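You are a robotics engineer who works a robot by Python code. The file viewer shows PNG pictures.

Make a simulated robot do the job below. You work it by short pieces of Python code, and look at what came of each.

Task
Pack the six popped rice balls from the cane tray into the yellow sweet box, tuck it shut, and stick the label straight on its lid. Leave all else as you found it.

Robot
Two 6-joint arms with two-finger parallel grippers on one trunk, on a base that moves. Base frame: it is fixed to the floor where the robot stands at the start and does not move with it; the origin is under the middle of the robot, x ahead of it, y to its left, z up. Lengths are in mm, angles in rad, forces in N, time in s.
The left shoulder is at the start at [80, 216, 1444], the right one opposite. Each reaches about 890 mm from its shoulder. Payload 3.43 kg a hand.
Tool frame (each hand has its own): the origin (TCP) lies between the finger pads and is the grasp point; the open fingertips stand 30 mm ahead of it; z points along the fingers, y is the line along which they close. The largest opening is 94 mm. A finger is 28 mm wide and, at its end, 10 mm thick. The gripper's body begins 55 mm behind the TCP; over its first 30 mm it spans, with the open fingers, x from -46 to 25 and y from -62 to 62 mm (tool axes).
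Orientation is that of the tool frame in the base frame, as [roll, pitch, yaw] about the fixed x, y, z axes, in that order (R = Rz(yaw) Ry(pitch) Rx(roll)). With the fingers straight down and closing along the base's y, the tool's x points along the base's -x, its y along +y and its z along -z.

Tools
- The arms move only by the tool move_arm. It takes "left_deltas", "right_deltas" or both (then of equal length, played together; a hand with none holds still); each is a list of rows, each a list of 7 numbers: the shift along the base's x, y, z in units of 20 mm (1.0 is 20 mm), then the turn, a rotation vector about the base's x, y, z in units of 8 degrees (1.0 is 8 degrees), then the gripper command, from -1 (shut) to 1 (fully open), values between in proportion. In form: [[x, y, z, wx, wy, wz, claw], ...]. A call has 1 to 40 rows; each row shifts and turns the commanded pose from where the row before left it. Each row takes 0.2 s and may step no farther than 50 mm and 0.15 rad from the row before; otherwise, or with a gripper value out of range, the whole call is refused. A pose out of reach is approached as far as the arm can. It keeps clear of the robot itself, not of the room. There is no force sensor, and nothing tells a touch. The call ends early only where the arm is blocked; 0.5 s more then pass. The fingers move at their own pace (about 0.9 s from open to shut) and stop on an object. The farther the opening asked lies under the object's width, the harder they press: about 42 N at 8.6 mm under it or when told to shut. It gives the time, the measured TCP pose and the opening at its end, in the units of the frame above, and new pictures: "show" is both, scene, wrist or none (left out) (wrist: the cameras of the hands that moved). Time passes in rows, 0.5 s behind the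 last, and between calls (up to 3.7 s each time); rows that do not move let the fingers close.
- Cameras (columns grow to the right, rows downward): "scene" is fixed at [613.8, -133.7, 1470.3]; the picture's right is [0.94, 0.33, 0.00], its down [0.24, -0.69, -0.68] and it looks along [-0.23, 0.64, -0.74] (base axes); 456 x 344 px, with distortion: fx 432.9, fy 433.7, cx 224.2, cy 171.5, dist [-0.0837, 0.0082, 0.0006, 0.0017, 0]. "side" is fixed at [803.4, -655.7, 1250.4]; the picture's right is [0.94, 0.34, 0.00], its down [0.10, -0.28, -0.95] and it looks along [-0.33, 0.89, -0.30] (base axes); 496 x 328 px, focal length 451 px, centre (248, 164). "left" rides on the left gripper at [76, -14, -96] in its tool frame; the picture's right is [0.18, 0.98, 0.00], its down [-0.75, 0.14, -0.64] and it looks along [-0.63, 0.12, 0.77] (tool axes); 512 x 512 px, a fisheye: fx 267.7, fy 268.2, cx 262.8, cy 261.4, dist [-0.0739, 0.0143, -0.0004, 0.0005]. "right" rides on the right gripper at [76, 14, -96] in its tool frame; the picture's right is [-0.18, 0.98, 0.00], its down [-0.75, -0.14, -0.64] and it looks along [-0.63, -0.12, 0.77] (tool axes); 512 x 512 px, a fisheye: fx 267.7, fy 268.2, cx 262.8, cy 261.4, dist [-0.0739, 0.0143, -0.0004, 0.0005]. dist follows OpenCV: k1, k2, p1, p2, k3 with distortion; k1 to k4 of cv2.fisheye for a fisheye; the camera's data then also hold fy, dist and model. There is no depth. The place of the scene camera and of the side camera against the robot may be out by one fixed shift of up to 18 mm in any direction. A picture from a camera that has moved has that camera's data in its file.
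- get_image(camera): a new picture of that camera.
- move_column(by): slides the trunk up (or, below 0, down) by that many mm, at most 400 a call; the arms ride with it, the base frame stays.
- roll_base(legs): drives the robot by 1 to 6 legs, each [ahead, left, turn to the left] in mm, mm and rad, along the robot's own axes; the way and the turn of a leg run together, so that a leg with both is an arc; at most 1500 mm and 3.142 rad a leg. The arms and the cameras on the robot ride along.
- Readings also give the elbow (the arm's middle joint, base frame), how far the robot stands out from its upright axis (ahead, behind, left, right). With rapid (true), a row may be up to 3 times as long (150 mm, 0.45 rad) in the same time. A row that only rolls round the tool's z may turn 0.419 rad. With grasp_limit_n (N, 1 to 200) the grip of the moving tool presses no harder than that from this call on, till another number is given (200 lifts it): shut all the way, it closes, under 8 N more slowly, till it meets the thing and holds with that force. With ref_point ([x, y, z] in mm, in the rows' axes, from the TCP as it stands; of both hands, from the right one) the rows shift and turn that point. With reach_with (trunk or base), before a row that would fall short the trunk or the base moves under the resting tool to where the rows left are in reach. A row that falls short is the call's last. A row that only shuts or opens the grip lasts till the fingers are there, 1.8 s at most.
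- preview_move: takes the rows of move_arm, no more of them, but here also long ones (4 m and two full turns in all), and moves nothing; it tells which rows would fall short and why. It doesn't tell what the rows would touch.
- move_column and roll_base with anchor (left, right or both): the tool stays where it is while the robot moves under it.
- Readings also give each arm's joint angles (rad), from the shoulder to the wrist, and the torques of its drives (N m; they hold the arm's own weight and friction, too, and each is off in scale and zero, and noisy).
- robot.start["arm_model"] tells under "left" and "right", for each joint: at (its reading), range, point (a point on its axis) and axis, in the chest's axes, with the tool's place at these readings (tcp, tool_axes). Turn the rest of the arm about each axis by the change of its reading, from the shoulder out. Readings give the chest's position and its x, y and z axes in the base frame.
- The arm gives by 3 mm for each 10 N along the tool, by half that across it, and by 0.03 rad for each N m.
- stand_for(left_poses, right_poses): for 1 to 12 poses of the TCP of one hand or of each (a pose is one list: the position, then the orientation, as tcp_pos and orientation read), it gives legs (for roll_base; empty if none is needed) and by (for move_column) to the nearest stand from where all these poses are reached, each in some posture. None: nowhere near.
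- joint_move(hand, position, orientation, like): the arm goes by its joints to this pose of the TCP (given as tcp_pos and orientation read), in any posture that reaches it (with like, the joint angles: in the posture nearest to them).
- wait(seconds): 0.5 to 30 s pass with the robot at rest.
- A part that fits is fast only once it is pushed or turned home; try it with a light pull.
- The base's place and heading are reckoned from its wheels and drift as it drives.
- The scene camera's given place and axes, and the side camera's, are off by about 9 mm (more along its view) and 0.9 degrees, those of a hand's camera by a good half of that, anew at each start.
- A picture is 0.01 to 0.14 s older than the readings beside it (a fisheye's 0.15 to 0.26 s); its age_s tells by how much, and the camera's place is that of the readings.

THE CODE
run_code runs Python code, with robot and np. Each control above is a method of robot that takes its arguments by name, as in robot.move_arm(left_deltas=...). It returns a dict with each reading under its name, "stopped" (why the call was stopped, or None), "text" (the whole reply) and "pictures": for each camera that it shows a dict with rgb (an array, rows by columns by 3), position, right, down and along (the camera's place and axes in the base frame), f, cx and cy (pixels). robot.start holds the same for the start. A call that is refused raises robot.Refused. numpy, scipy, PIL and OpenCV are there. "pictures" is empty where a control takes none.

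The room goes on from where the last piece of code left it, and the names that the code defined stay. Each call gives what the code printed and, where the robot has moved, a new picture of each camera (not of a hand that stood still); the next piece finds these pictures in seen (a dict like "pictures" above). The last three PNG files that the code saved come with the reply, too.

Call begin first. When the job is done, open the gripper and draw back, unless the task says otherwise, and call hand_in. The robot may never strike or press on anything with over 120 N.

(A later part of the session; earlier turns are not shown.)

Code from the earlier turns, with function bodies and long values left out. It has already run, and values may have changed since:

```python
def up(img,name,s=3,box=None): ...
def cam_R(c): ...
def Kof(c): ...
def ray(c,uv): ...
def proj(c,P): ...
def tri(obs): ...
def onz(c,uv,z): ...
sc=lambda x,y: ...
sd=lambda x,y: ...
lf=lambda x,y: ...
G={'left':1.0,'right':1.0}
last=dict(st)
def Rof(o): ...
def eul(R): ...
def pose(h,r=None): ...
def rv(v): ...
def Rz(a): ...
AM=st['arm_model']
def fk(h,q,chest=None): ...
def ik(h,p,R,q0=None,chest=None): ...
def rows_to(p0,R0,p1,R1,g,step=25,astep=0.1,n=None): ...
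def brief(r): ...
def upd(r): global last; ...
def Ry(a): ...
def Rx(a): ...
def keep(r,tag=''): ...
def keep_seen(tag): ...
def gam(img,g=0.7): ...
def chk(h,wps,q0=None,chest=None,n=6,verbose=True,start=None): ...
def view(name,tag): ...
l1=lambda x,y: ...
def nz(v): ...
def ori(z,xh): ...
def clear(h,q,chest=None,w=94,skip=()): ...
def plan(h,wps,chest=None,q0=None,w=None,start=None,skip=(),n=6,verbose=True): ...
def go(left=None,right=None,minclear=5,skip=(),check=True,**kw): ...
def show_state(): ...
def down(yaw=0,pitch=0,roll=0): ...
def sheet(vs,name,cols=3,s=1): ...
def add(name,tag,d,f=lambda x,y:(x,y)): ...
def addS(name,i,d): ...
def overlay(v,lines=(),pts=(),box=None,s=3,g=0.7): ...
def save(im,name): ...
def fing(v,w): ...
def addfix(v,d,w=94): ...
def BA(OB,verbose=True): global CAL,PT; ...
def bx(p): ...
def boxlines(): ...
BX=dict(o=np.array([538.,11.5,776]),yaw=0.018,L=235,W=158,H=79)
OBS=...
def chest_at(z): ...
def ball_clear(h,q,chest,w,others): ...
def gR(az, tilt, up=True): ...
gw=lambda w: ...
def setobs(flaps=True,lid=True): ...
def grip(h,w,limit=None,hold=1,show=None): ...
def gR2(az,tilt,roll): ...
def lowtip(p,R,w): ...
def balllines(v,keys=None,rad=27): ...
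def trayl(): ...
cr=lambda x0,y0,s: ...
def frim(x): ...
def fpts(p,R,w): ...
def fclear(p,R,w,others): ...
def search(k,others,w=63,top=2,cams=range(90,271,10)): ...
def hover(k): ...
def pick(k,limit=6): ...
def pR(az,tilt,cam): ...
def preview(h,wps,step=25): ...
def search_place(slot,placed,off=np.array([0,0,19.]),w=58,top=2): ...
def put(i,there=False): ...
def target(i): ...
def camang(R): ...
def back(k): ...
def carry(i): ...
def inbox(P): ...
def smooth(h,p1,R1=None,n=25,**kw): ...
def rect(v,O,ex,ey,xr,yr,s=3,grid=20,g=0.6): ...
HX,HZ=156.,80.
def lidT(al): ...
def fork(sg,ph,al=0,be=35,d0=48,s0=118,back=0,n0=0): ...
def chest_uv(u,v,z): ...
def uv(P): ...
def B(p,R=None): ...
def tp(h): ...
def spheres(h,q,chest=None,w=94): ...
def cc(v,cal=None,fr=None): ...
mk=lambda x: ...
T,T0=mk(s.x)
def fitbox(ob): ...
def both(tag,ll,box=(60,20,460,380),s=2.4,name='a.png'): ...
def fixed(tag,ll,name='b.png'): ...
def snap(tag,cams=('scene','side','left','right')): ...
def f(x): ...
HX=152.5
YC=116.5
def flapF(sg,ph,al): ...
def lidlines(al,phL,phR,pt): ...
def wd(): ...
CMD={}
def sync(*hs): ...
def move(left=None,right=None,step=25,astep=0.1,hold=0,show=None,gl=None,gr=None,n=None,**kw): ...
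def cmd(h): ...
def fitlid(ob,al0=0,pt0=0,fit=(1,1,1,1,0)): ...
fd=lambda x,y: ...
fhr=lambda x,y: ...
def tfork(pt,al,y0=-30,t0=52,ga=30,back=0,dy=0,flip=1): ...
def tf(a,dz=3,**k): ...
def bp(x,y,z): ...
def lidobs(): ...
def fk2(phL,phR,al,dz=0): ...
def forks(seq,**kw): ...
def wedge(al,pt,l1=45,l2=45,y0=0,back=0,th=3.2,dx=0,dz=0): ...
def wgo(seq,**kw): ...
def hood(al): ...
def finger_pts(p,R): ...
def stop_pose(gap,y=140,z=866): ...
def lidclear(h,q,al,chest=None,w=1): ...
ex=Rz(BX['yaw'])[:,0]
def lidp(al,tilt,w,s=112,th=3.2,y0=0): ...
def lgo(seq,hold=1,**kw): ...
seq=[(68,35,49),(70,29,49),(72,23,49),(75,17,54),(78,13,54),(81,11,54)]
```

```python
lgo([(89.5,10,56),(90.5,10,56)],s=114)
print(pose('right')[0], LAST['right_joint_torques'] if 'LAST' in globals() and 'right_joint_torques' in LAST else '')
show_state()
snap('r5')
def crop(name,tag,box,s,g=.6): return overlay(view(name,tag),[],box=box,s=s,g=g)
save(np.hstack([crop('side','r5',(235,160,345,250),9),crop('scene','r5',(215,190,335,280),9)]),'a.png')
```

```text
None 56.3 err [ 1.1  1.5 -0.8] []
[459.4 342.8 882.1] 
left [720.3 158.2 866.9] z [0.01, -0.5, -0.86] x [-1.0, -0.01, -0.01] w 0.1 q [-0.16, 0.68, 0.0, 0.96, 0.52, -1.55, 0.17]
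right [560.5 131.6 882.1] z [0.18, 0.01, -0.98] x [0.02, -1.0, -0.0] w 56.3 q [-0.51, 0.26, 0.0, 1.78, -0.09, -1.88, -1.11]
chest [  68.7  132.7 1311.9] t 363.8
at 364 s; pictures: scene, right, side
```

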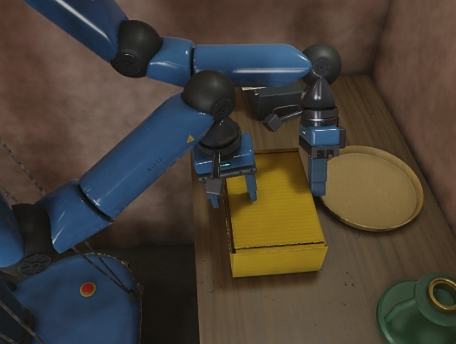

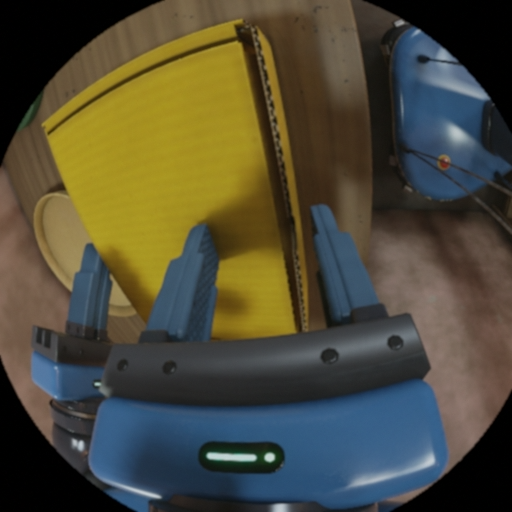

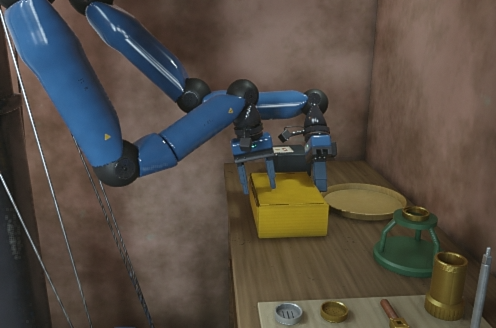

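```python
im=np.hstack([crop('side','r5',(235,160,345,250),9),crop('scene','r5',(215,190,335,280),9)]); print(im.shape)
save(im,'c.png')
```

```text
(810, 2070, 3)
at 364 s; pictures: none, as the robot has not moved
```

```python
im=np.hstack([crop('side','r5',(235,160,345,250),8),crop('scene','r5',(215,190,335,280),8)]); print(im.shape)
save(im,'c.png')
```

```text
(720, 1840, 3)
at 364 s; pictures: c.png
```

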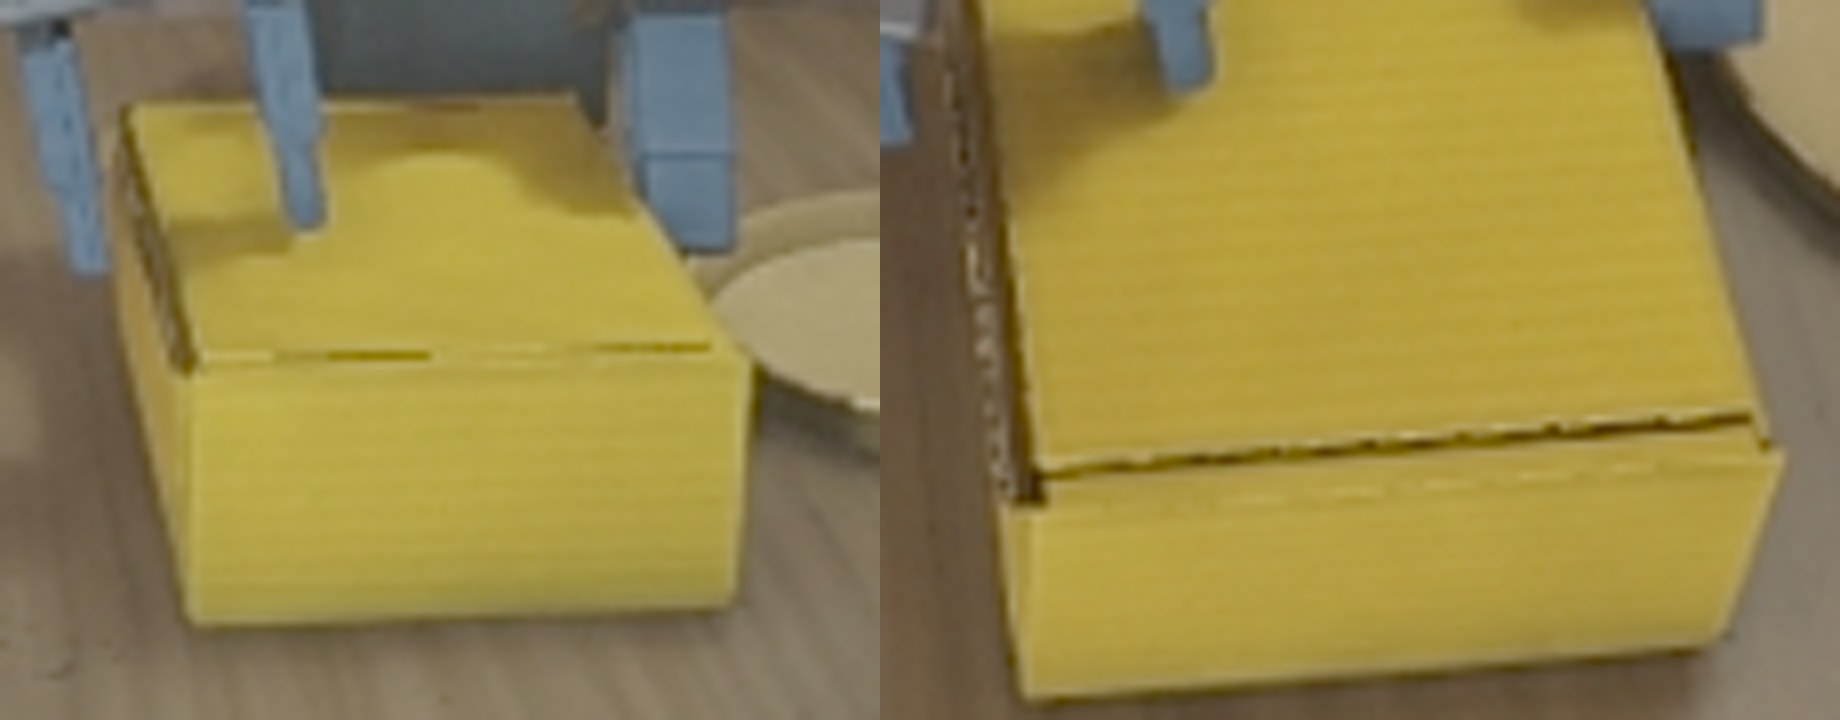

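```python
lgo([(91.5,10,56)],s=114,hold=2)
snap('r6',('side','scene'))
p,R=cmd('right')
go(right=(p+[0,0,25],R),check=False,step=6,hold=3)
snap('r7')
im=np.vstack([np.hstack([crop('side',t,(235,160,345,250),7),crop('scene',t,(215,190,335,280),7)]) for t in('r6','r7')]); save(im,'c.png')
```

```text
None 56.6 err [ 1.4  2.  -1.6] []
at 366 s; pictures: scene, right, side, c.png
```

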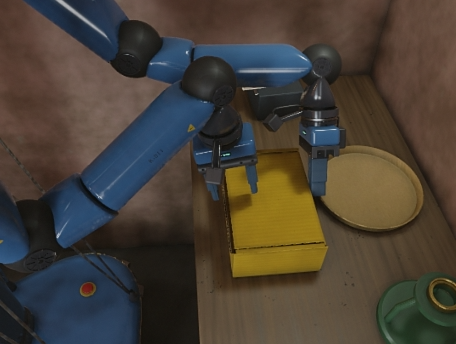

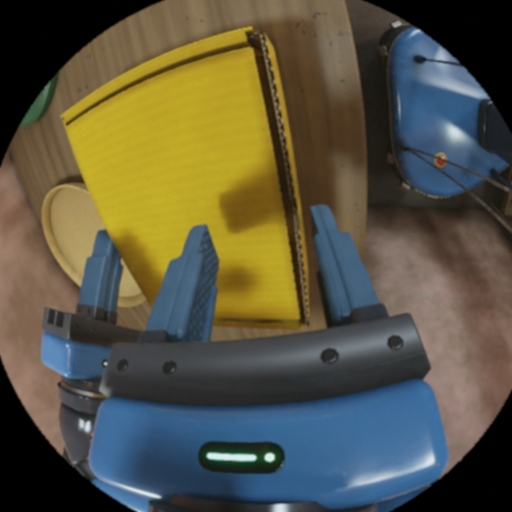

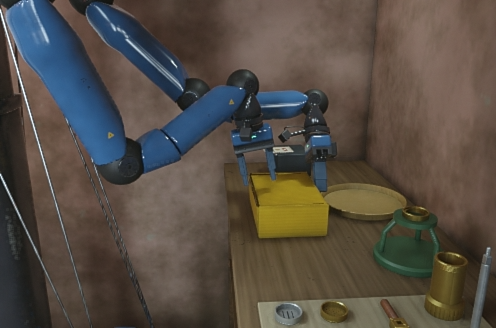

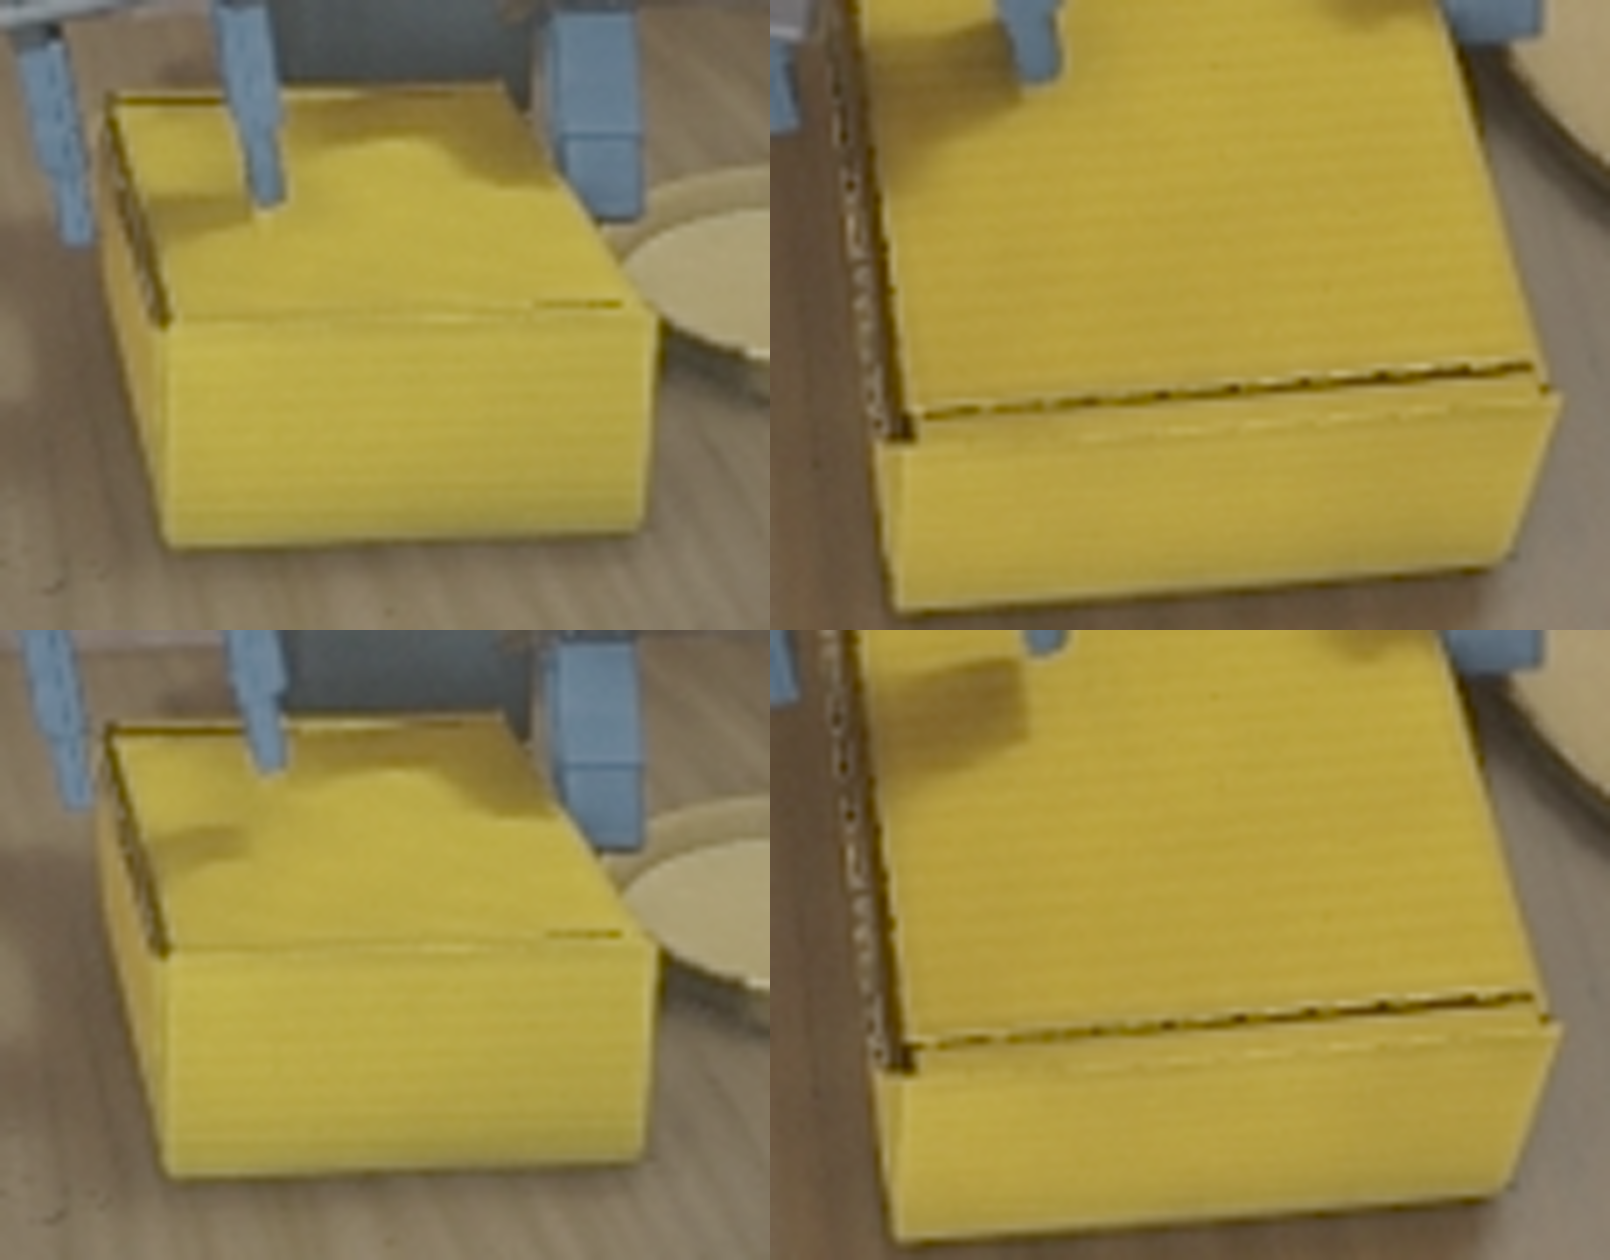

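```python
p,R=cmd('right')
go(right=(p+[-10,-10,45],R),check=False,step=20)
p,R=cmd('left')
print(inbox(p+R[:,2]*30))
ex=Rz(0.02)[:,0]
go(left=[(p+ex*2+[0,-18,0],R),(p-ex*15+[0,-18,0],R),(p+ex*10+[0,-18,0],R),(p+ex*10+[0,0,70],R)],check=False,step=8)
show_state()
BX['o']=np.array([540.,13,776])
snap('r8')
both('r8',lidlines(90,90,90,90)[:1])
fixed('r8',boxlines())
```

```text
left [720.4 158.3 866.8] z [0.01, -0.5, -0.86] x [-1.0, -0.01, -0.01] w 0.1 q [-0.16, 0.68, 0.0, 0.96, 0.52, -1.55, 0.17]
right [556.5 126.1 924. ] z [0.18, 0.01, -0.98] x [0.02, -1.0, -0.0] w 56.6 q [-0.51, 0.3, 0.0, 1.87, -0.09, -2.01, -1.12]
chest [  69.   132.8 1311.9] t 366.8
Traceback (most recent call last):
  File "code94", line 2, in <module>
    go(right=(p+[-10,-10,45],R),check=False,step=20)
    ~~^^^^^^^^^^^^^^^^^^^^^^^^^^^^^^^^^^^^^^^^^^^^^^
  File "code10", line 58, in go
    return move(**a,**kw)
  File "code56", line 27, in move
    sync(*hs); show_state(); raise RuntimeError(f"STOPPED {r['stopped']} {short}")
                             ^^^^^^^^^^^^^^^^^^^^^^^^^^^^^^^^^^^^^^^^^^^^^^^^^^^^^
RuntimeError: STOPPED None ['right hand out of reach, approached as far as the arm can: row 2 (row 2: joint 5 at its end (1 is at the shoulder); short by 12.0 mm and 0.0 rad)']
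at 367 s; pictures: scene, right, side
```

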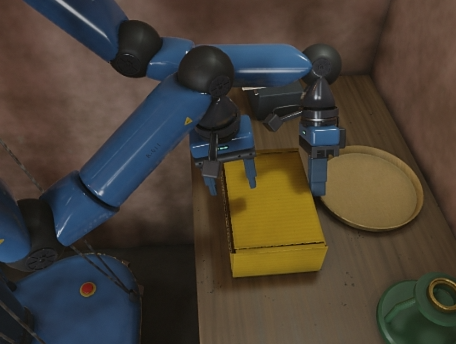

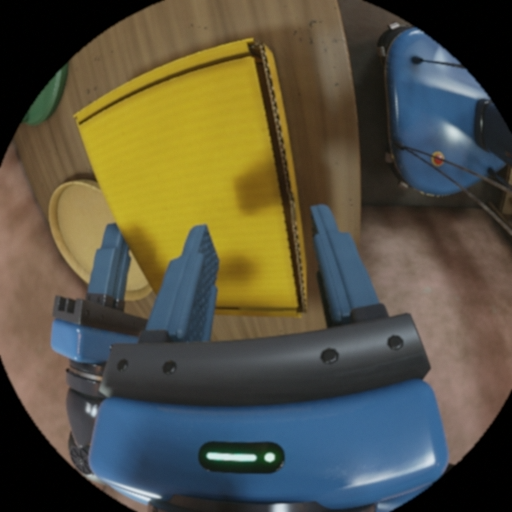

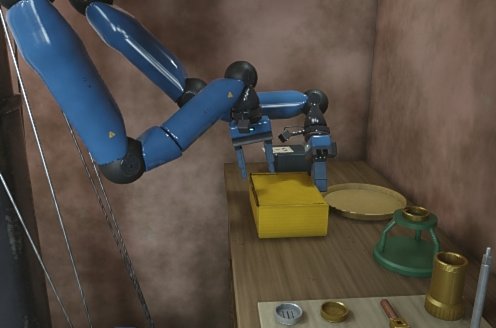

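```python
p,R=cmd('right')
R1=ori([0.5,0.1,-0.86],[0,-1,0])
go(right=[(p+[0,-10,15],ori([0.35,0.05,-0.93],[0,-1,0])),(np.array([550,40,975.]),R1)],check=True,minclear=-100,step=25)
p,R=cmd('left')
print(inbox(p+R[:,2]*30))
ex=Rz(0.02)[:,0]
go(left=[(p+ex*2+[0,-12,0],R),(p-ex*15+[0,-12,0],R),(p+ex*5+[0,-12,0],R),(p+ex*5+[0,10,50],R)],check=False,step=8)
show_state()
BX['o']=np.array([540.,13,776])
snap('r8')
both('r8',lidlines(90,90,90,90)[:1])
fixed('r8',boxlines())
```

```text
off cmd right [-1.6 -1.7  1.7] [0.3 0.  0. ]
[166.6 124.3  64.1]
left [725.6 166.7 916.3] z [0.02, -0.5, -0.86] x [-1.0, -0.01, -0.01] w 0.1 q [-0.14, 0.7, 0.0, 1.09, 0.52, -1.68, 0.22]
right [548.3  40.9 975.8] z [0.5, 0.1, -0.86] x [0.05, -0.99, -0.09] w 56.6 q [-0.32, 0.07, 0.0, 2.29, -0.07, -1.83, -1.3]
chest [  69.6  132.2 1313.5] t 371.8
at 372 s; pictures: scene, right, left, side, a.png, b.png
```

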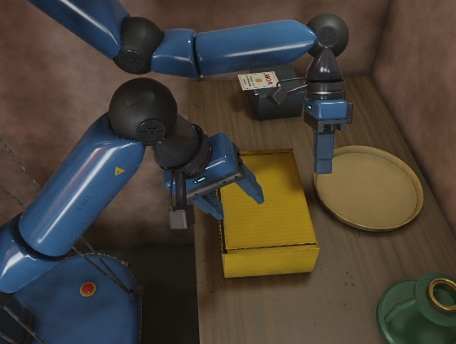

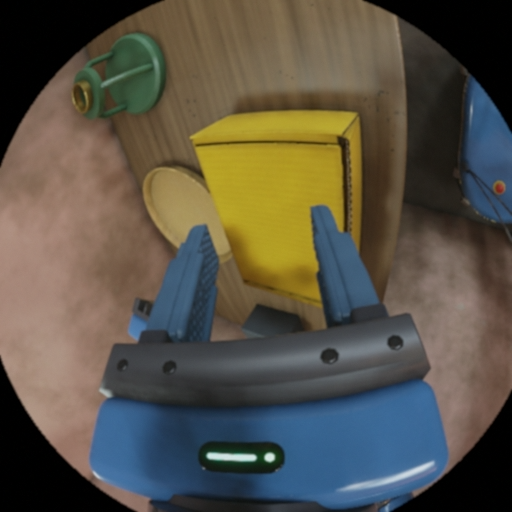

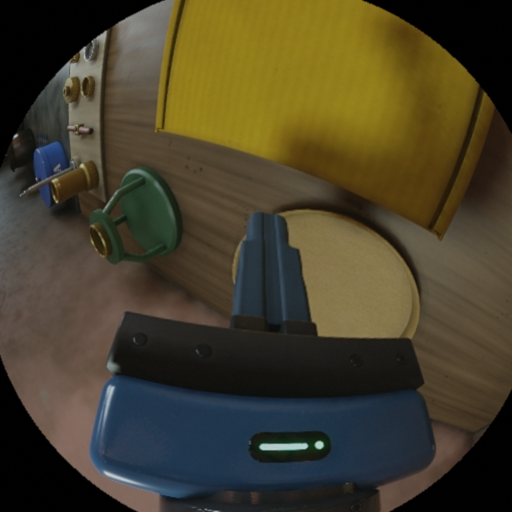

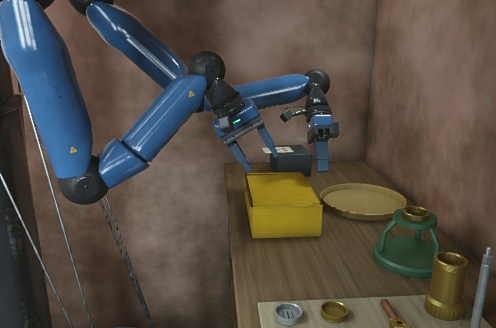

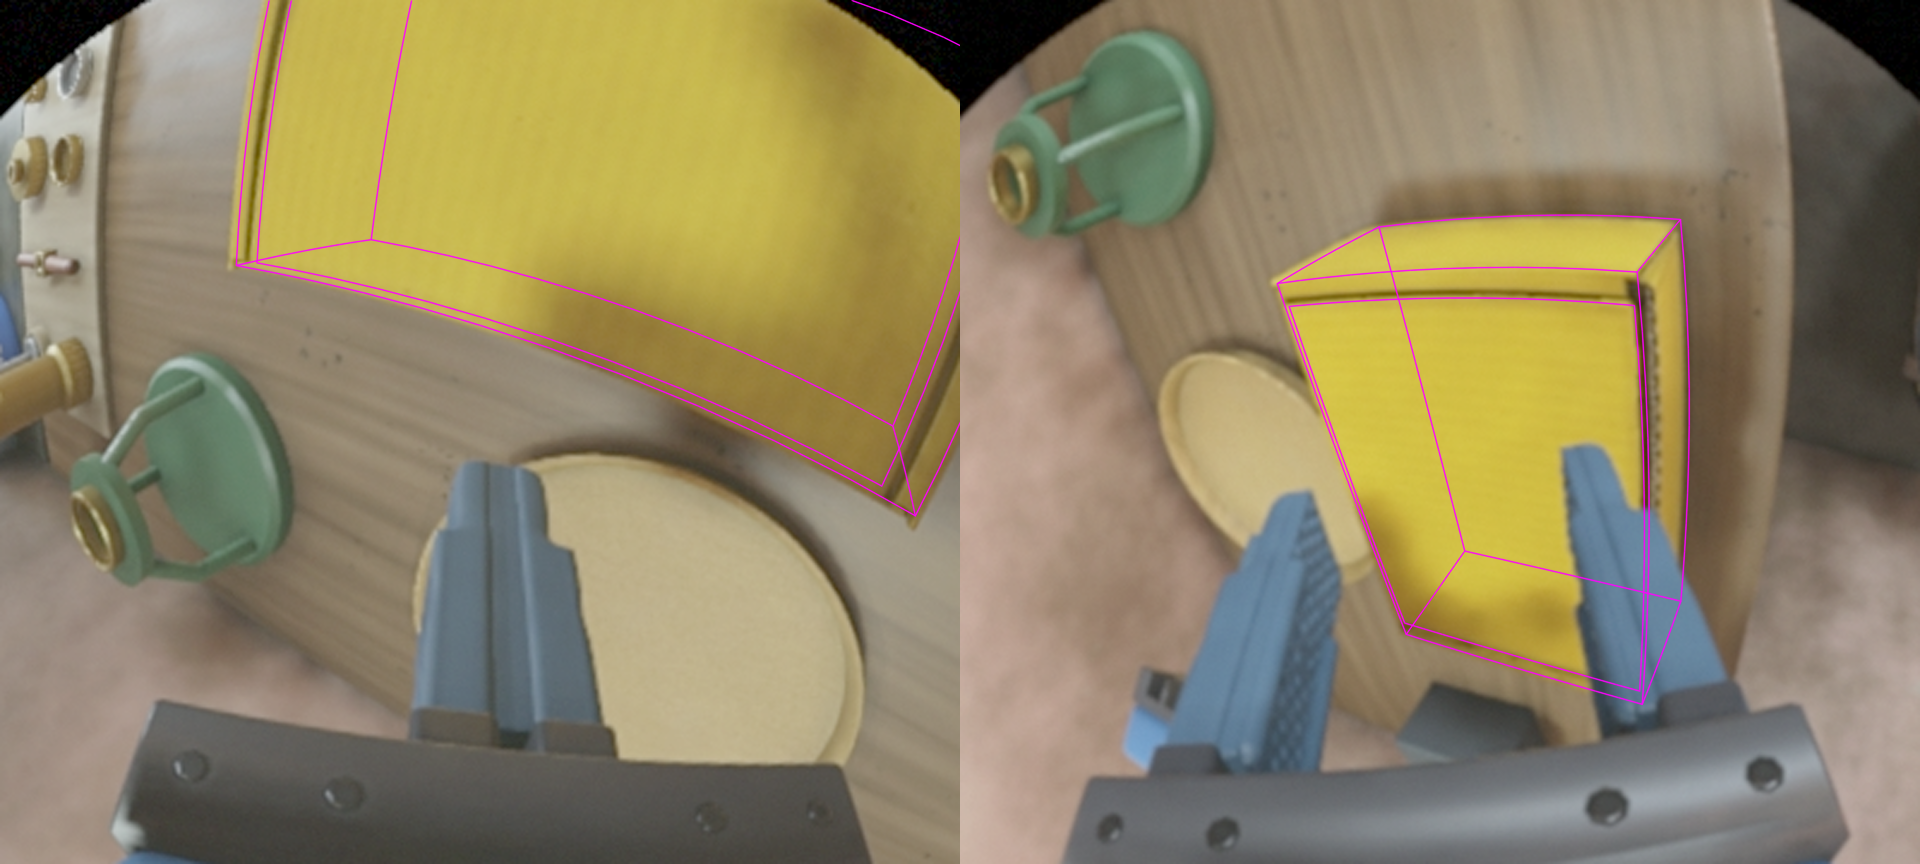

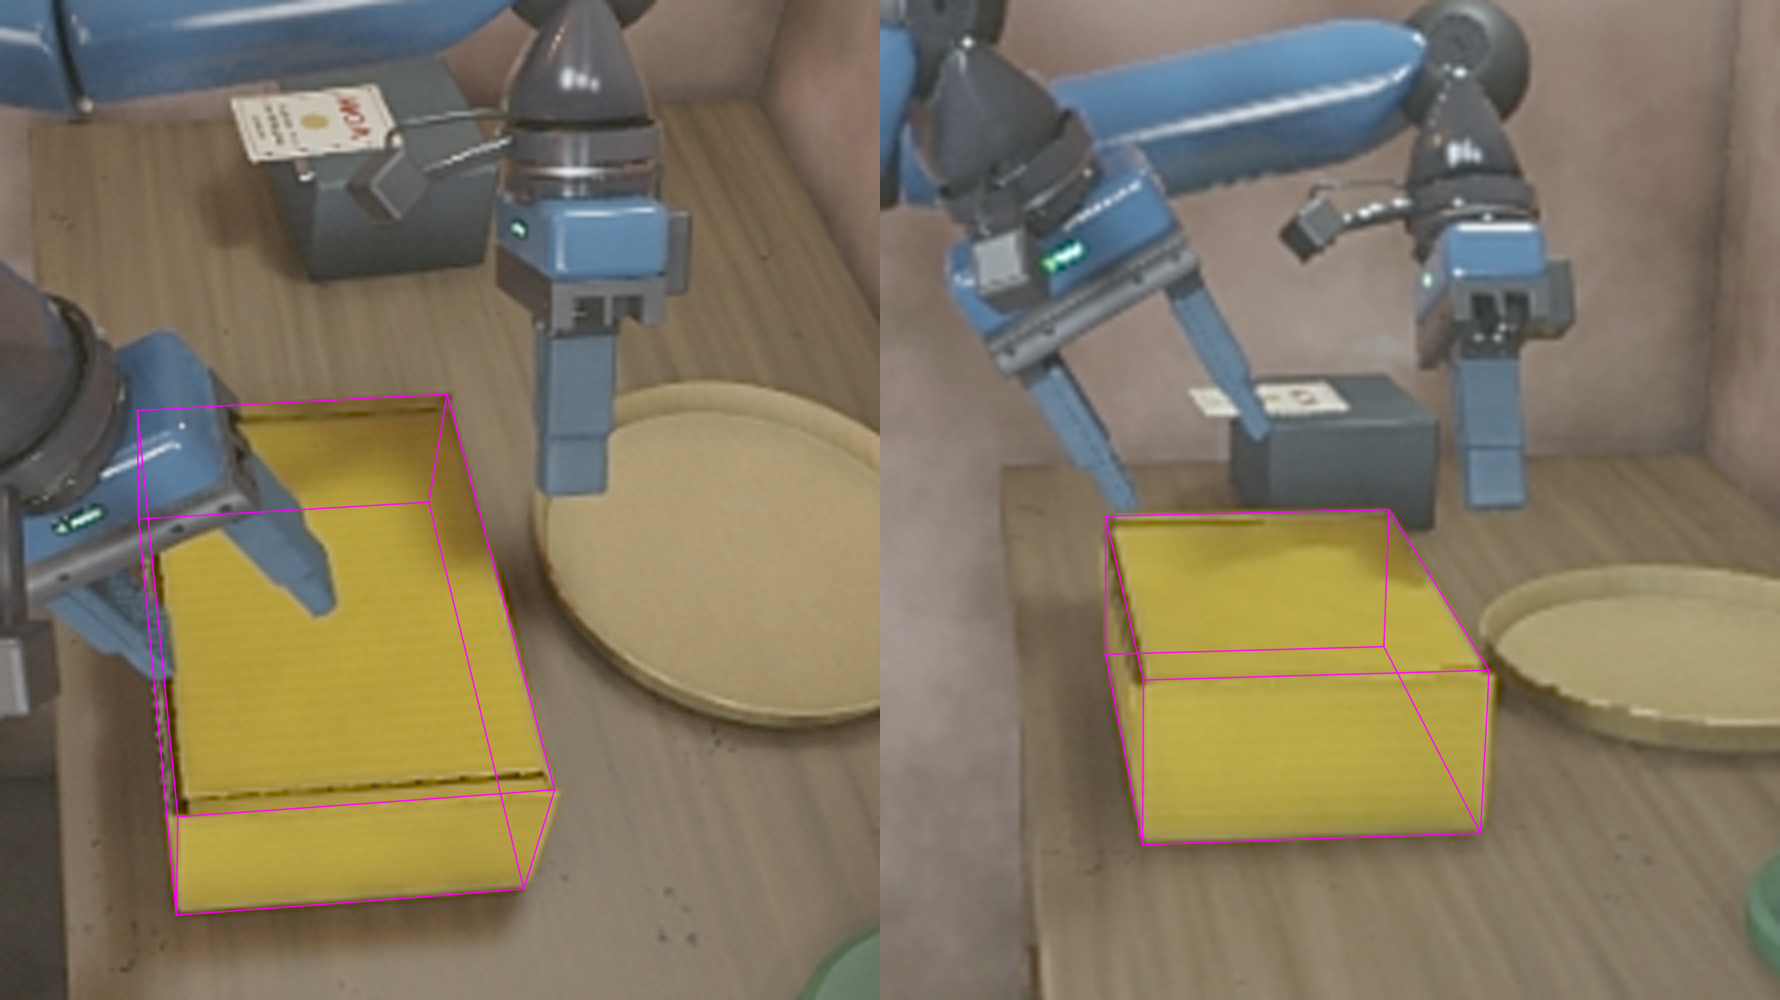

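```python
setobs(flaps=False,lid=False)
for k in list(OBS):
    if k.startswith('hood'): OBS.pop(k)
OBS['top']=(np.array([536,13,776.]),np.array([698,250,858.]))
def hR(yaw,pitch,side=-1):
    z=np.array([np.cos(pitch)*np.cos(yaw),np.cos(pitch)*np.sin(yaw),-np.sin(pitch)])
    return ori(z,side*np.array([-np.sin(yaw),np.cos(yaw),0]))
print([k for k in last.keys()])
```

```text
['stopped', 'text', 'clock', 'left_tcp_pos', 'left_orientation', 'left_gripper_width', 'left_joint angles', 'left_joint torques', 'left_elbow', 'right_tcp_pos', 'right_orientation', 'right_gripper_width', 'right_joint angles', 'right_joint torques', 'right_elbow', 'trunk travel left (down, up)', 'robot x, y, heading', 'stands out', 'chest position', 'chest axes', 'pictures', 'arm_model', 'right hand out of reach, approached as far as the arm can', "left joints allow a turn about the tool's z of", "right joints allow a turn about the tool's z of", 'taken', 'left hand out of reach, approached as far as the arm can']
at 372 s; pictures: none, as the robot has not moved
```

```python
def ch(dz): return (np.array(last['chest position'])+[0,0,dz],np.array(last['chest axes']).T)
rng=np.random.default_rng(0)
def sols(h,p,R,chest,N=14):
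    out=[]; rg=np.array(AM[h]['range'])
    for i in range(N):
        q0=np.array(last[h+'_joint angles']); q0[4]=rng.uniform(-2.8,2.8); q0[5]=rng.uniform(-1.8,1.8); q0[6]=rng.uniform(-3,3)
        q,e=ik(h,*B(p,R),q0,chest)
        if e<1 and not any(np.abs(q-o).max()<.05 for o in out): out.append(q)
    return out
print(last['trunk travel left (down, up)'])
for dz in(0,100,-100):
  for pit in(0,12,25):
    for side in(-1,1):
      for nm,P,yw in(('lab',[598,476,856],.12),('lid',[560,131,880],.02)):
        for q in sols('left',np.array(P,float),hR(yw,np.radians(pit),side),ch(dz)):
            c=sorted(clear('left',q,ch(dz),20,skip=('disp','top','bfront')).items(),key=lambda x:x[1])[:2]
            print(dz,pit,side,nm,np.round(q,2).tolist(),[(a+'/'+b,round(d)) for (a,b),d in c])
```

```text
[-645.0, 195.0]
0 0 -1 lab [0.39, -0.21, 0.0, 1.59, -0.99, 0.33, 2.54] [('body/table', 17), ('wrist/table', 38)]
0 0 -1 lab [0.39, -0.21, 0.0, 1.59, 2.15, -0.33, -0.61] [('body/table', 17), ('wrist/table', 38)]
0 0 -1 lid [-0.83, -0.13, 0.0, 1.59, 1.48, 0.84, 0.14] [('body/table', 41), ('cam/bR', 69)]
0 0 -1 lid [-0.83, -0.13, 0.0, 1.59, -1.66, -0.84, -3.0] [('body/table', 41), ('cam/bR', 69)]
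0 0 1 lab [0.39, -0.21, 0.0, 1.59, -0.99, 0.33, -0.61] [('body/table', 17), ('cam/wallL', 27)]
0 0 1 lab [0.39, -0.2, 0.0, 1.59, 2.15, -0.33, 2.53] [('body/table', 17), ('cam/wallL', 27)]
0 0 1 lid [-0.83, -0.12, 0.0, 1.59, 1.48, 0.84, -3.0] [('body/table', 41), ('cam/bL', 62)]
0 0 1 lid [-0.83, -0.12, 0.0, 1.59, -1.66, -0.84, 0.14] [('body/table', 41), ('cam/bL', 62)]
0 12 -1 lab [0.38, -0.22, 0.0, 1.74, 1.02, -0.31, 0.51] [('body/table', 32), ('finger/table', 53)]
0 12 -1 lab [0.38, -0.22, 0.0, 1.74, -2.12, 0.31, -2.63] [('body/table', 32), ('finger/table', 53)]
0 12 -1 lid [-0.82, -0.13, 0.0, 1.74, 1.88, 0.86, -0.23] [('body/table', 56), ('cam/bR', 75)]
0 12 -1 lid [-0.82, -0.13, 0.0, 1.74, -1.26, -0.86, 2.91] [('body/table', 56), ('cam/bR', 75)]
0 12 1 lab [0.38, -0.22, 0.0, 1.74, 1.03, -0.31, -2.63] [('cam/wallL', 27), ('body/table', 32)]
0 12 1 lab [0.38, -0.22, 0.0, 1.74, -2.12, 0.31, 0.51] [('cam/wallL', 27), ('body/table', 32)]
0 12 1 lid [-0.82, -0.13, 0.0, 1.74, 1.88, 0.86, 2.91] [('body/table', 56), ('cam/bL', 68)]
0 12 1 lid [-0.82, -0.13, 0.0, 1.74, -1.26, -0.86, -0.23] [('body/table', 56), ('cam/bL', 68)]
0 25 -1 lab [0.37, -0.19, 0.0, 1.85, 0.43, -0.58, 1.09] [('finger/table', 49), ('body/table', 50)]
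0 25 -1 lab [0.37, -0.19, 0.0, 1.86, -2.71, 0.58, -2.05] [('finger/table', 49), ('body/table', 50)]
0 25 -1 lid [-0.78, -0.11, 0.0, 1.85, 2.25, 0.98, -0.57] [('finger/table', 73), ('body/table', 75)]
0 25 -1 lid [-0.78, -0.11, 0.0, 1.85, -0.89, -0.98, 2.58] [('finger/table', 73), ('body/table', 75)]
0 25 1 lab [0.37, -0.19, 0.0, 1.85, -2.71, 0.58, 1.09] [('cam/wallL', 27), ('finger/table', 49)]
0 25 1 lab [0.37, -0.19, 0.0, 1.85, 0.43, -0.58, -2.05] [('cam/wallL', 27), ('finger/table', 49)]
0 25 1 lid [-0.78, -0.11, 0.0, 1.85, -0.89, -0.98, -0.57] [('finger/table', 73), ('cam/bL', 75)]
0 25 1 lid [-0.78, -0.11, 0.0, 1.85, 2.25, 0.98, 2.58] [('finger/table', 73), ('cam/bL', 75)]
100 0 -1 lab [0.39, -0.07, 0.0, 1.1, -0.51, 0.59, 2.0] [('body/table', 17), ('wrist/table', 38)]
100 0 -1 lab [0.39, -0.07, 0.0, 1.1, 2.64, -0.59, -1.14] [('body/table', 17), ('wrist/table', 38)]
100 0 -1 lid [-0.83, -0.01, 0.0, 1.13, 1.2, 0.92, 0.57] [('body/table', 41), ('cam/bR', 69)]
100 0 -1 lid [-0.83, -0.01, 0.0, 1.13, -1.94, -0.92, -2.57] [('body/table', 41), ('cam/bR', 69)]
100 0 1 lab [0.39, -0.07, 0.0, 1.1, -0.51, 0.6, -1.14] [('body/table', 17), ('cam/wallL', 27)]
100 0 1 lab [0.39, -0.07, 0.0, 1.1, 2.64, -0.6, 2.0] [('body/table', 17), ('cam/wallL', 27)]
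100 0 1 lid [-0.83, -0.01, 0.0, 1.13, 1.2, 0.92, -2.57] [('body/table', 41), ('cam/bL', 62)]
100 0 1 lid [-0.83, -0.01, 0.0, 1.13, -1.94, -0.92, 0.57] [('body/table', 41), ('cam/bL', 62)]
100 12 -1 lab [0.38, -0.13, 0.0, 1.32, 2.1, -0.31, -0.61] [('body/table', 32), ('finger/table', 53)]
100 12 -1 lab [0.38, -0.13, 0.0, 1.32, -1.05, 0.31, 2.54] [('body/table', 32), ('finger/table', 53)]
100 12 -1 lid [-0.82, -0.07, 0.0, 1.34, 1.58, 0.8, 0.21] [('body/table', 56), ('cam/bR', 75)]
100 12 -1 lid [-0.82, -0.07, 0.0, 1.34, -1.56, -0.8, -2.94] [('body/table', 56), ('cam/bR', 75)]
100 12 1 lab [0.38, -0.13, 0.0, 1.32, -1.04, 0.31, -0.61] [('cam/wallL', 27), ('body/table', 32)]
100 12 1 lab [0.38, -0.13, 0.0, 1.32, 2.1, -0.31, 2.53] [('cam/wallL', 27), ('body/table', 32)]
100 12 1 lid [-0.82, -0.07, 0.0, 1.34, -1.56, -0.8, 0.21] [('body/table', 56), ('cam/bL', 68)]
100 12 1 lid [-0.82, -0.07, 0.0, 1.34, 1.58, 0.8, -2.93] [('body/table', 56), ('cam/bL', 68)]
100 25 -1 lab [0.37, -0.14, 0.0, 1.49, 0.82, -0.32, 0.67] [('finger/table', 49), ('body/table', 50)]
100 25 -1 lab [0.37, -0.14, 0.0, 1.49, -2.33, 0.32, -2.47] [('finger/table', 49), ('body/table', 50)]
100 25 -1 lid [-0.78, -0.08, 0.0, 1.5, 2.04, 0.81, -0.23] [('finger/table', 73), ('body/table', 75)]
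100 25 -1 lid [-0.78, -0.08, 0.0, 1.51, -1.1, -0.81, 2.92] [('finger/table', 73), ('body/table', 75)]
100 25 1 lab [0.37, -0.14, 0.0, 1.49, -2.32, 0.32, 0.67] [('cam/wallL', 27), ('finger/table', 49)]
100 25 1 lab [0.37, -0.14, 0.0, 1.49, 0.82, -0.32, -2.47] [('cam/wallL', 27), ('finger/table', 49)]
100 25 1 lid [-0.78, -0.08, 0.0, 1.5, -1.1, -0.81, -0.23] [('finger/table', 73), ('cam/bL', 75)]
100 25 1 lid [-0.78, -0.08, 0.0, 1.5, 2.04, 0.81, 2.92] [('finger/table', 73), ('cam/bL', 75)]
-100 0 -1 lab [0.39, -0.25, 0.0, 1.94, -1.99, 0.3, -2.71] [('body/table', 17), ('wrist/table', 38)]
-100 0 -1 lab [0.39, -0.25, 0.0, 1.94, 1.15, -0.3, 0.43] [('body/table', 17), ('wrist/table', 38)]
-100 0 -1 lid [-0.83, -0.14, 0.0, 1.92, 1.76, 0.86, -0.28] [('body/table', 41), ('cam/bR', 69)]
-100 0 -1 lid [-0.83, -0.14, 0.0, 1.92, -1.38, -0.86, 2.86] [('body/table', 41), ('cam/bR', 69)]
-100 0 1 lab [0.39, -0.25, 0.0, 1.94, 1.16, -0.3, -2.71] [('body/table', 17), ('cam/wallL', 27)]
-100 0 1 lab [0.39, -0.25, 0.0, 1.94, -1.99, 0.3, 0.43] [('body/table', 17), ('cam/wallL', 27)]
-100 0 1 lid [-0.83, -0.14, 0.0, 1.92, 1.76, 0.86, 2.86] [('body/table', 41), ('cam/bL', 62)]
-100 0 1 lid [-0.83, -0.14, 0.0, 1.92, -1.38, -0.86, -0.28] [('body/table', 41), ('cam/bL', 62)]
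-100 12 -1 lab [0.38, -0.22, 0.0, 2.06, 0.53, -0.54, 1.05] [('body/table', 32), ('finger/table', 53)]
-100 12 -1 lab [0.38, -0.22, 0.0, 2.06, -2.61, 0.54, -2.09] [('body/table', 32), ('finger/table', 53)]
-100 12 -1 lid [-0.82, -0.11, 0.0, 2.03, 2.1, 0.99, -0.59] [('body/table', 56), ('cam/bR', 75)]
-100 12 -1 lid [-0.82, -0.11, 0.0, 2.03, -1.04, -0.99, 2.55] [('body/table', 56), ('cam/bR', 75)]
-100 12 1 lab [0.38, -0.22, 0.0, 2.06, 0.53, -0.54, -2.1] [('cam/wallL', 27), ('body/table', 32)]
-100 12 1 lid [-0.82, -0.11, 0.0, 2.03, -1.04, -0.99, -0.59] [('body/table', 56), ('cam/bL', 68)]
-100 12 1 lid [-0.82, -0.11, 0.0, 2.03, 2.1, 0.99, 2.55] [('body/table', 56), ('cam/bL', 68)]
-100 25 -1 lab [0.37, -0.16, 0.0, 2.14, 0.3, -0.88, 1.26] [('finger/table', 49), ('body/table', 50)]
-100 25 -1 lab [0.37, -0.16, 0.0, 2.14, -2.84, 0.88, -1.88] [('finger/table', 49), ('body/table', 50)]
-100 25 -1 lid [-0.78, -0.05, 0.0, 2.11, -0.76, -1.2, 2.31] [('finger/table', 73), ('body/table', 75)]
-100 25 -1 lid [-0.78, -0.05, 0.0, 2.11, 2.38, 1.2, -0.83] [('finger/table', 73), ('body/table', 75)]
-100 25 1 lab [0.37, -0.16, 0.0, 2.14, 0.3, -0.88, -1.88] [('cam/wallL', 27), ('finger/table', 49)]
-100 25 1 lab [0.37, -0.16, 0.0, 2.14, -2.84, 0.88, 1.26] [('cam/wallL', 27), ('finger/table', 49)]
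-100 25 1 lid [-0.78, -0.05, 0.0, 2.11, -0.77, -1.2, -0.83] [('finger/table', 73), ('cam/bL', 75)]
-100 25 1 lid [-0.78, -0.05, 0.0, 2.11, 2.38, 1.2, 2.31] [('finger/table', 73), ('cam/bL', 75)]
at 372 s; pictures: none, as the robot has not moved
```

```python
p,R=cmd('left')
wps=[(np.array([715,230,965.]),ori([0.25,-0.3,-0.9],[-1,-0.3,0])),(np.array([640,400,965.]),ori([0.5,0,-0.86],[-0.4,-1,0])),(np.array([590,490,930.]),hR(0.12,np.radians(50)))]
plan('left',wps)
go(left=wps,gl=gw(40),step=30,astep=0.12)
show_state()
snap('l0',('left','scene','side'))
LAB=np.array([(604.2,506.5,856.7),(611.6,448,854.2),(701.3,458.3,854.6),(694.7,518.8,855.7)])
save(overlay(view('left','l0'),[list(LAB)+[LAB[0]]],box=(60,0,460,360),s=4),'a.png')
```

```text
left 0 [-0.12, 0.56, 0.0, 1.53, 0.29, -1.78, 0.53] [('finger/top', 41), ('finger/bback', 43), ('finger/bL', 72)]
left 1 [0.12, 0.24, 0.0, 2.01, 0.07, -1.73, 1.13] [('finger/top', 76), ('finger/bback', 78), ('finger/bL', 78)]
left 2 [0.38, 0.03, 0.0, 2.1, 0.17, -1.44, 1.35] [('finger/disp', 43), ('body/wallL', 59), ('wrist/wallL', 69)]
ik err 0.0
off cmd left [ 0.3  2.7 -1.6] [-0.3 -0.1 -0.2]
left [590.3 492.7 928.4] z [0.64, 0.07, -0.77] x [0.12, -0.99, 0.0] w 39.9 q [0.39, 0.03, 0.0, 2.09, 0.18, -1.44, 1.33]
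right [548.5  40.9 975.5] z [0.5, 0.1, -0.86] x [0.05, -0.99, -0.09] w 56.6 q [-0.32, 0.07, 0.0, 2.29, -0.07, -1.83, -1.3]
chest [  70.   132.1 1313.5] t 375.6
at 376 s; pictures: scene, left, side, a.png
```

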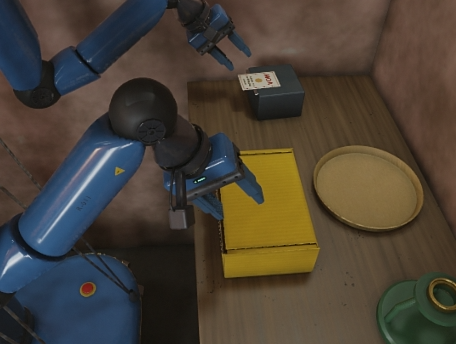

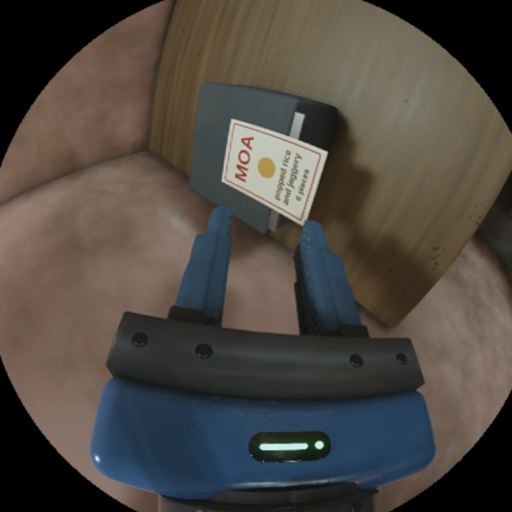

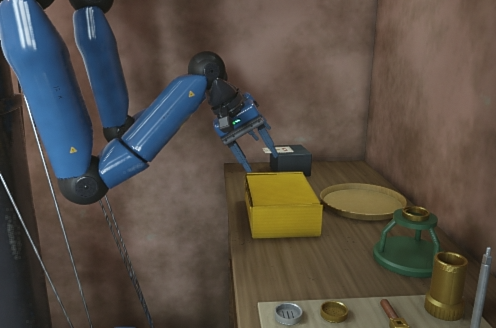

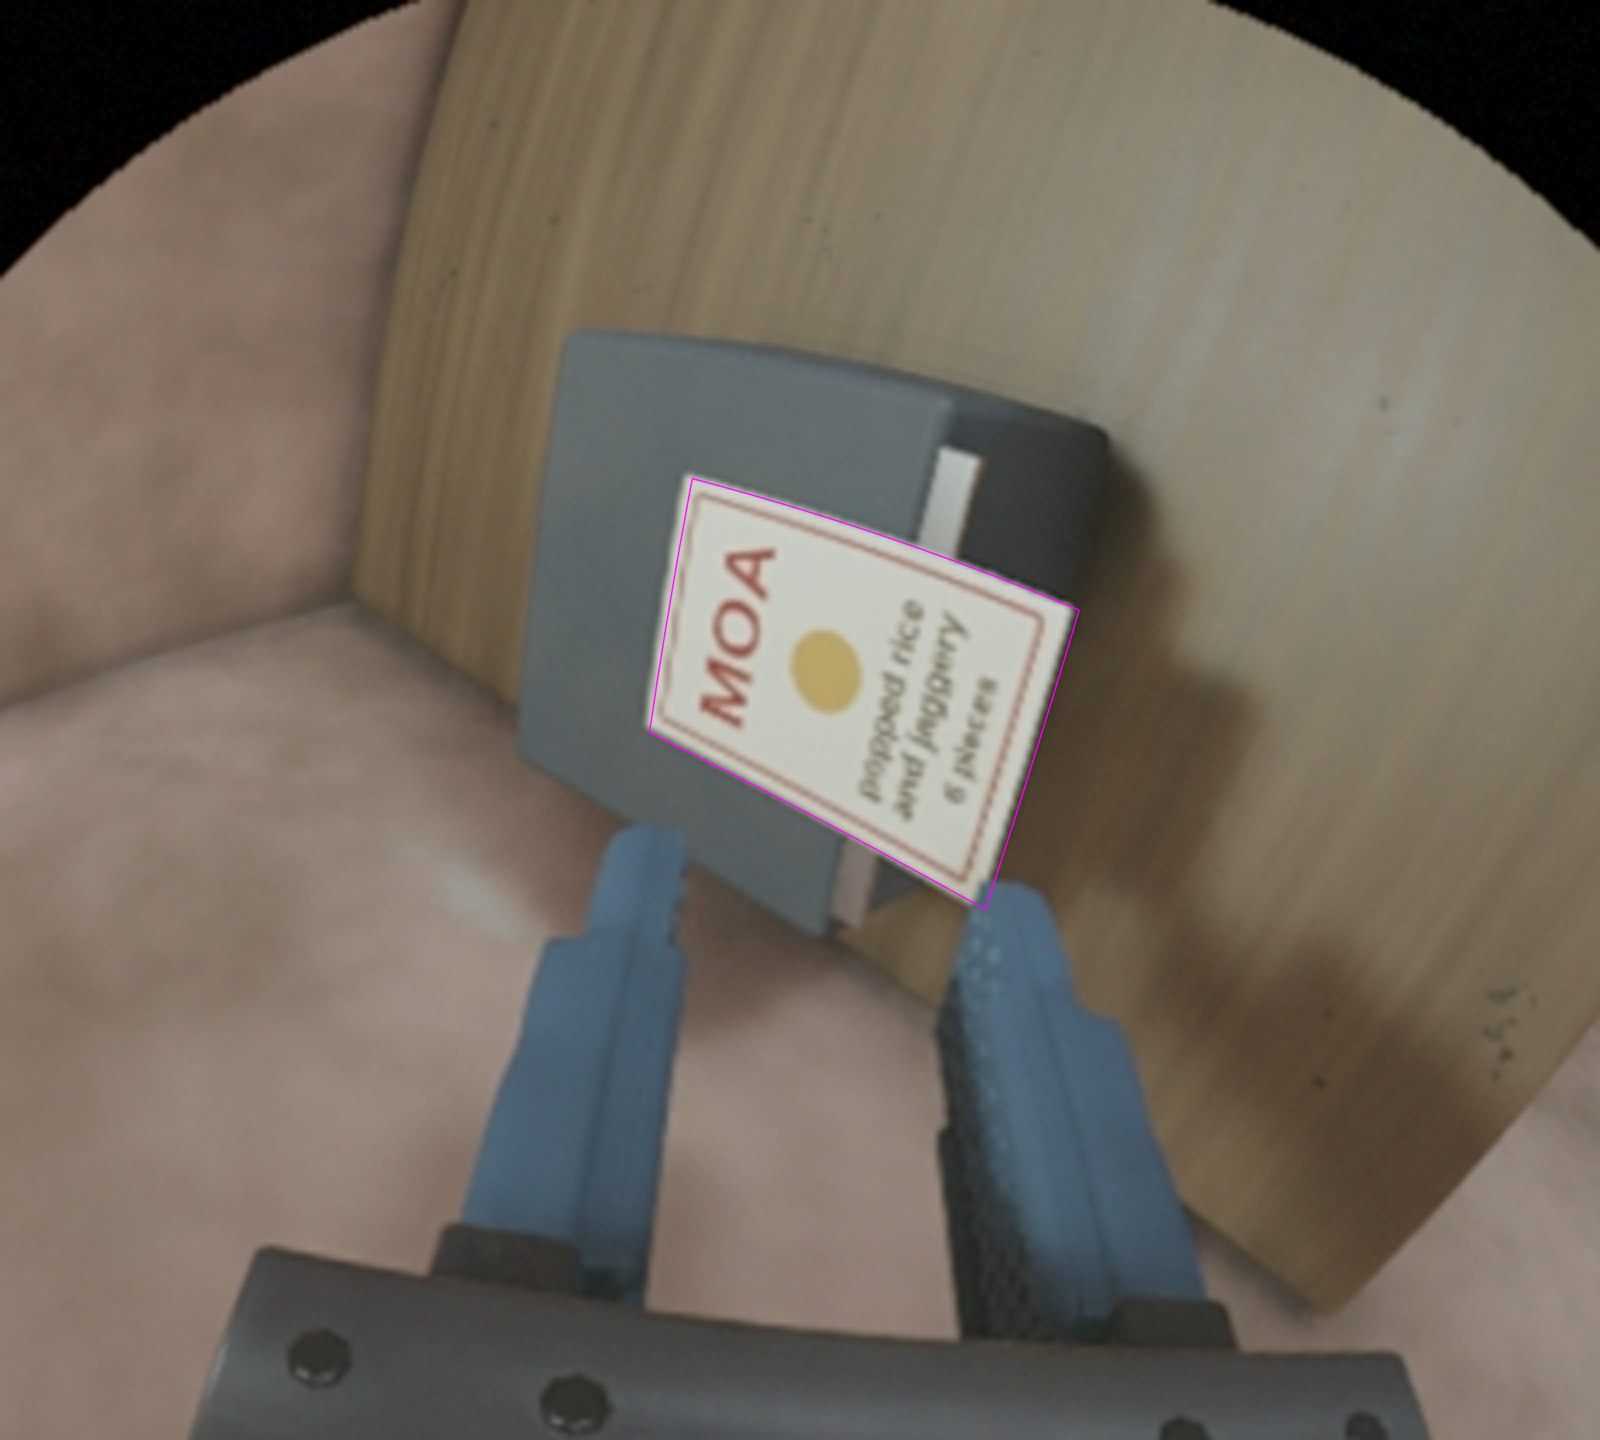

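```python
im=rect(view('left','l0'),np.array([0,0,855.5]),np.array([1.,0,0]),np.array([0,1.,0]),(580,770),(400,560),7)
save(im,'a.png')
```

```text
at 376 s; pictures: a.png
```

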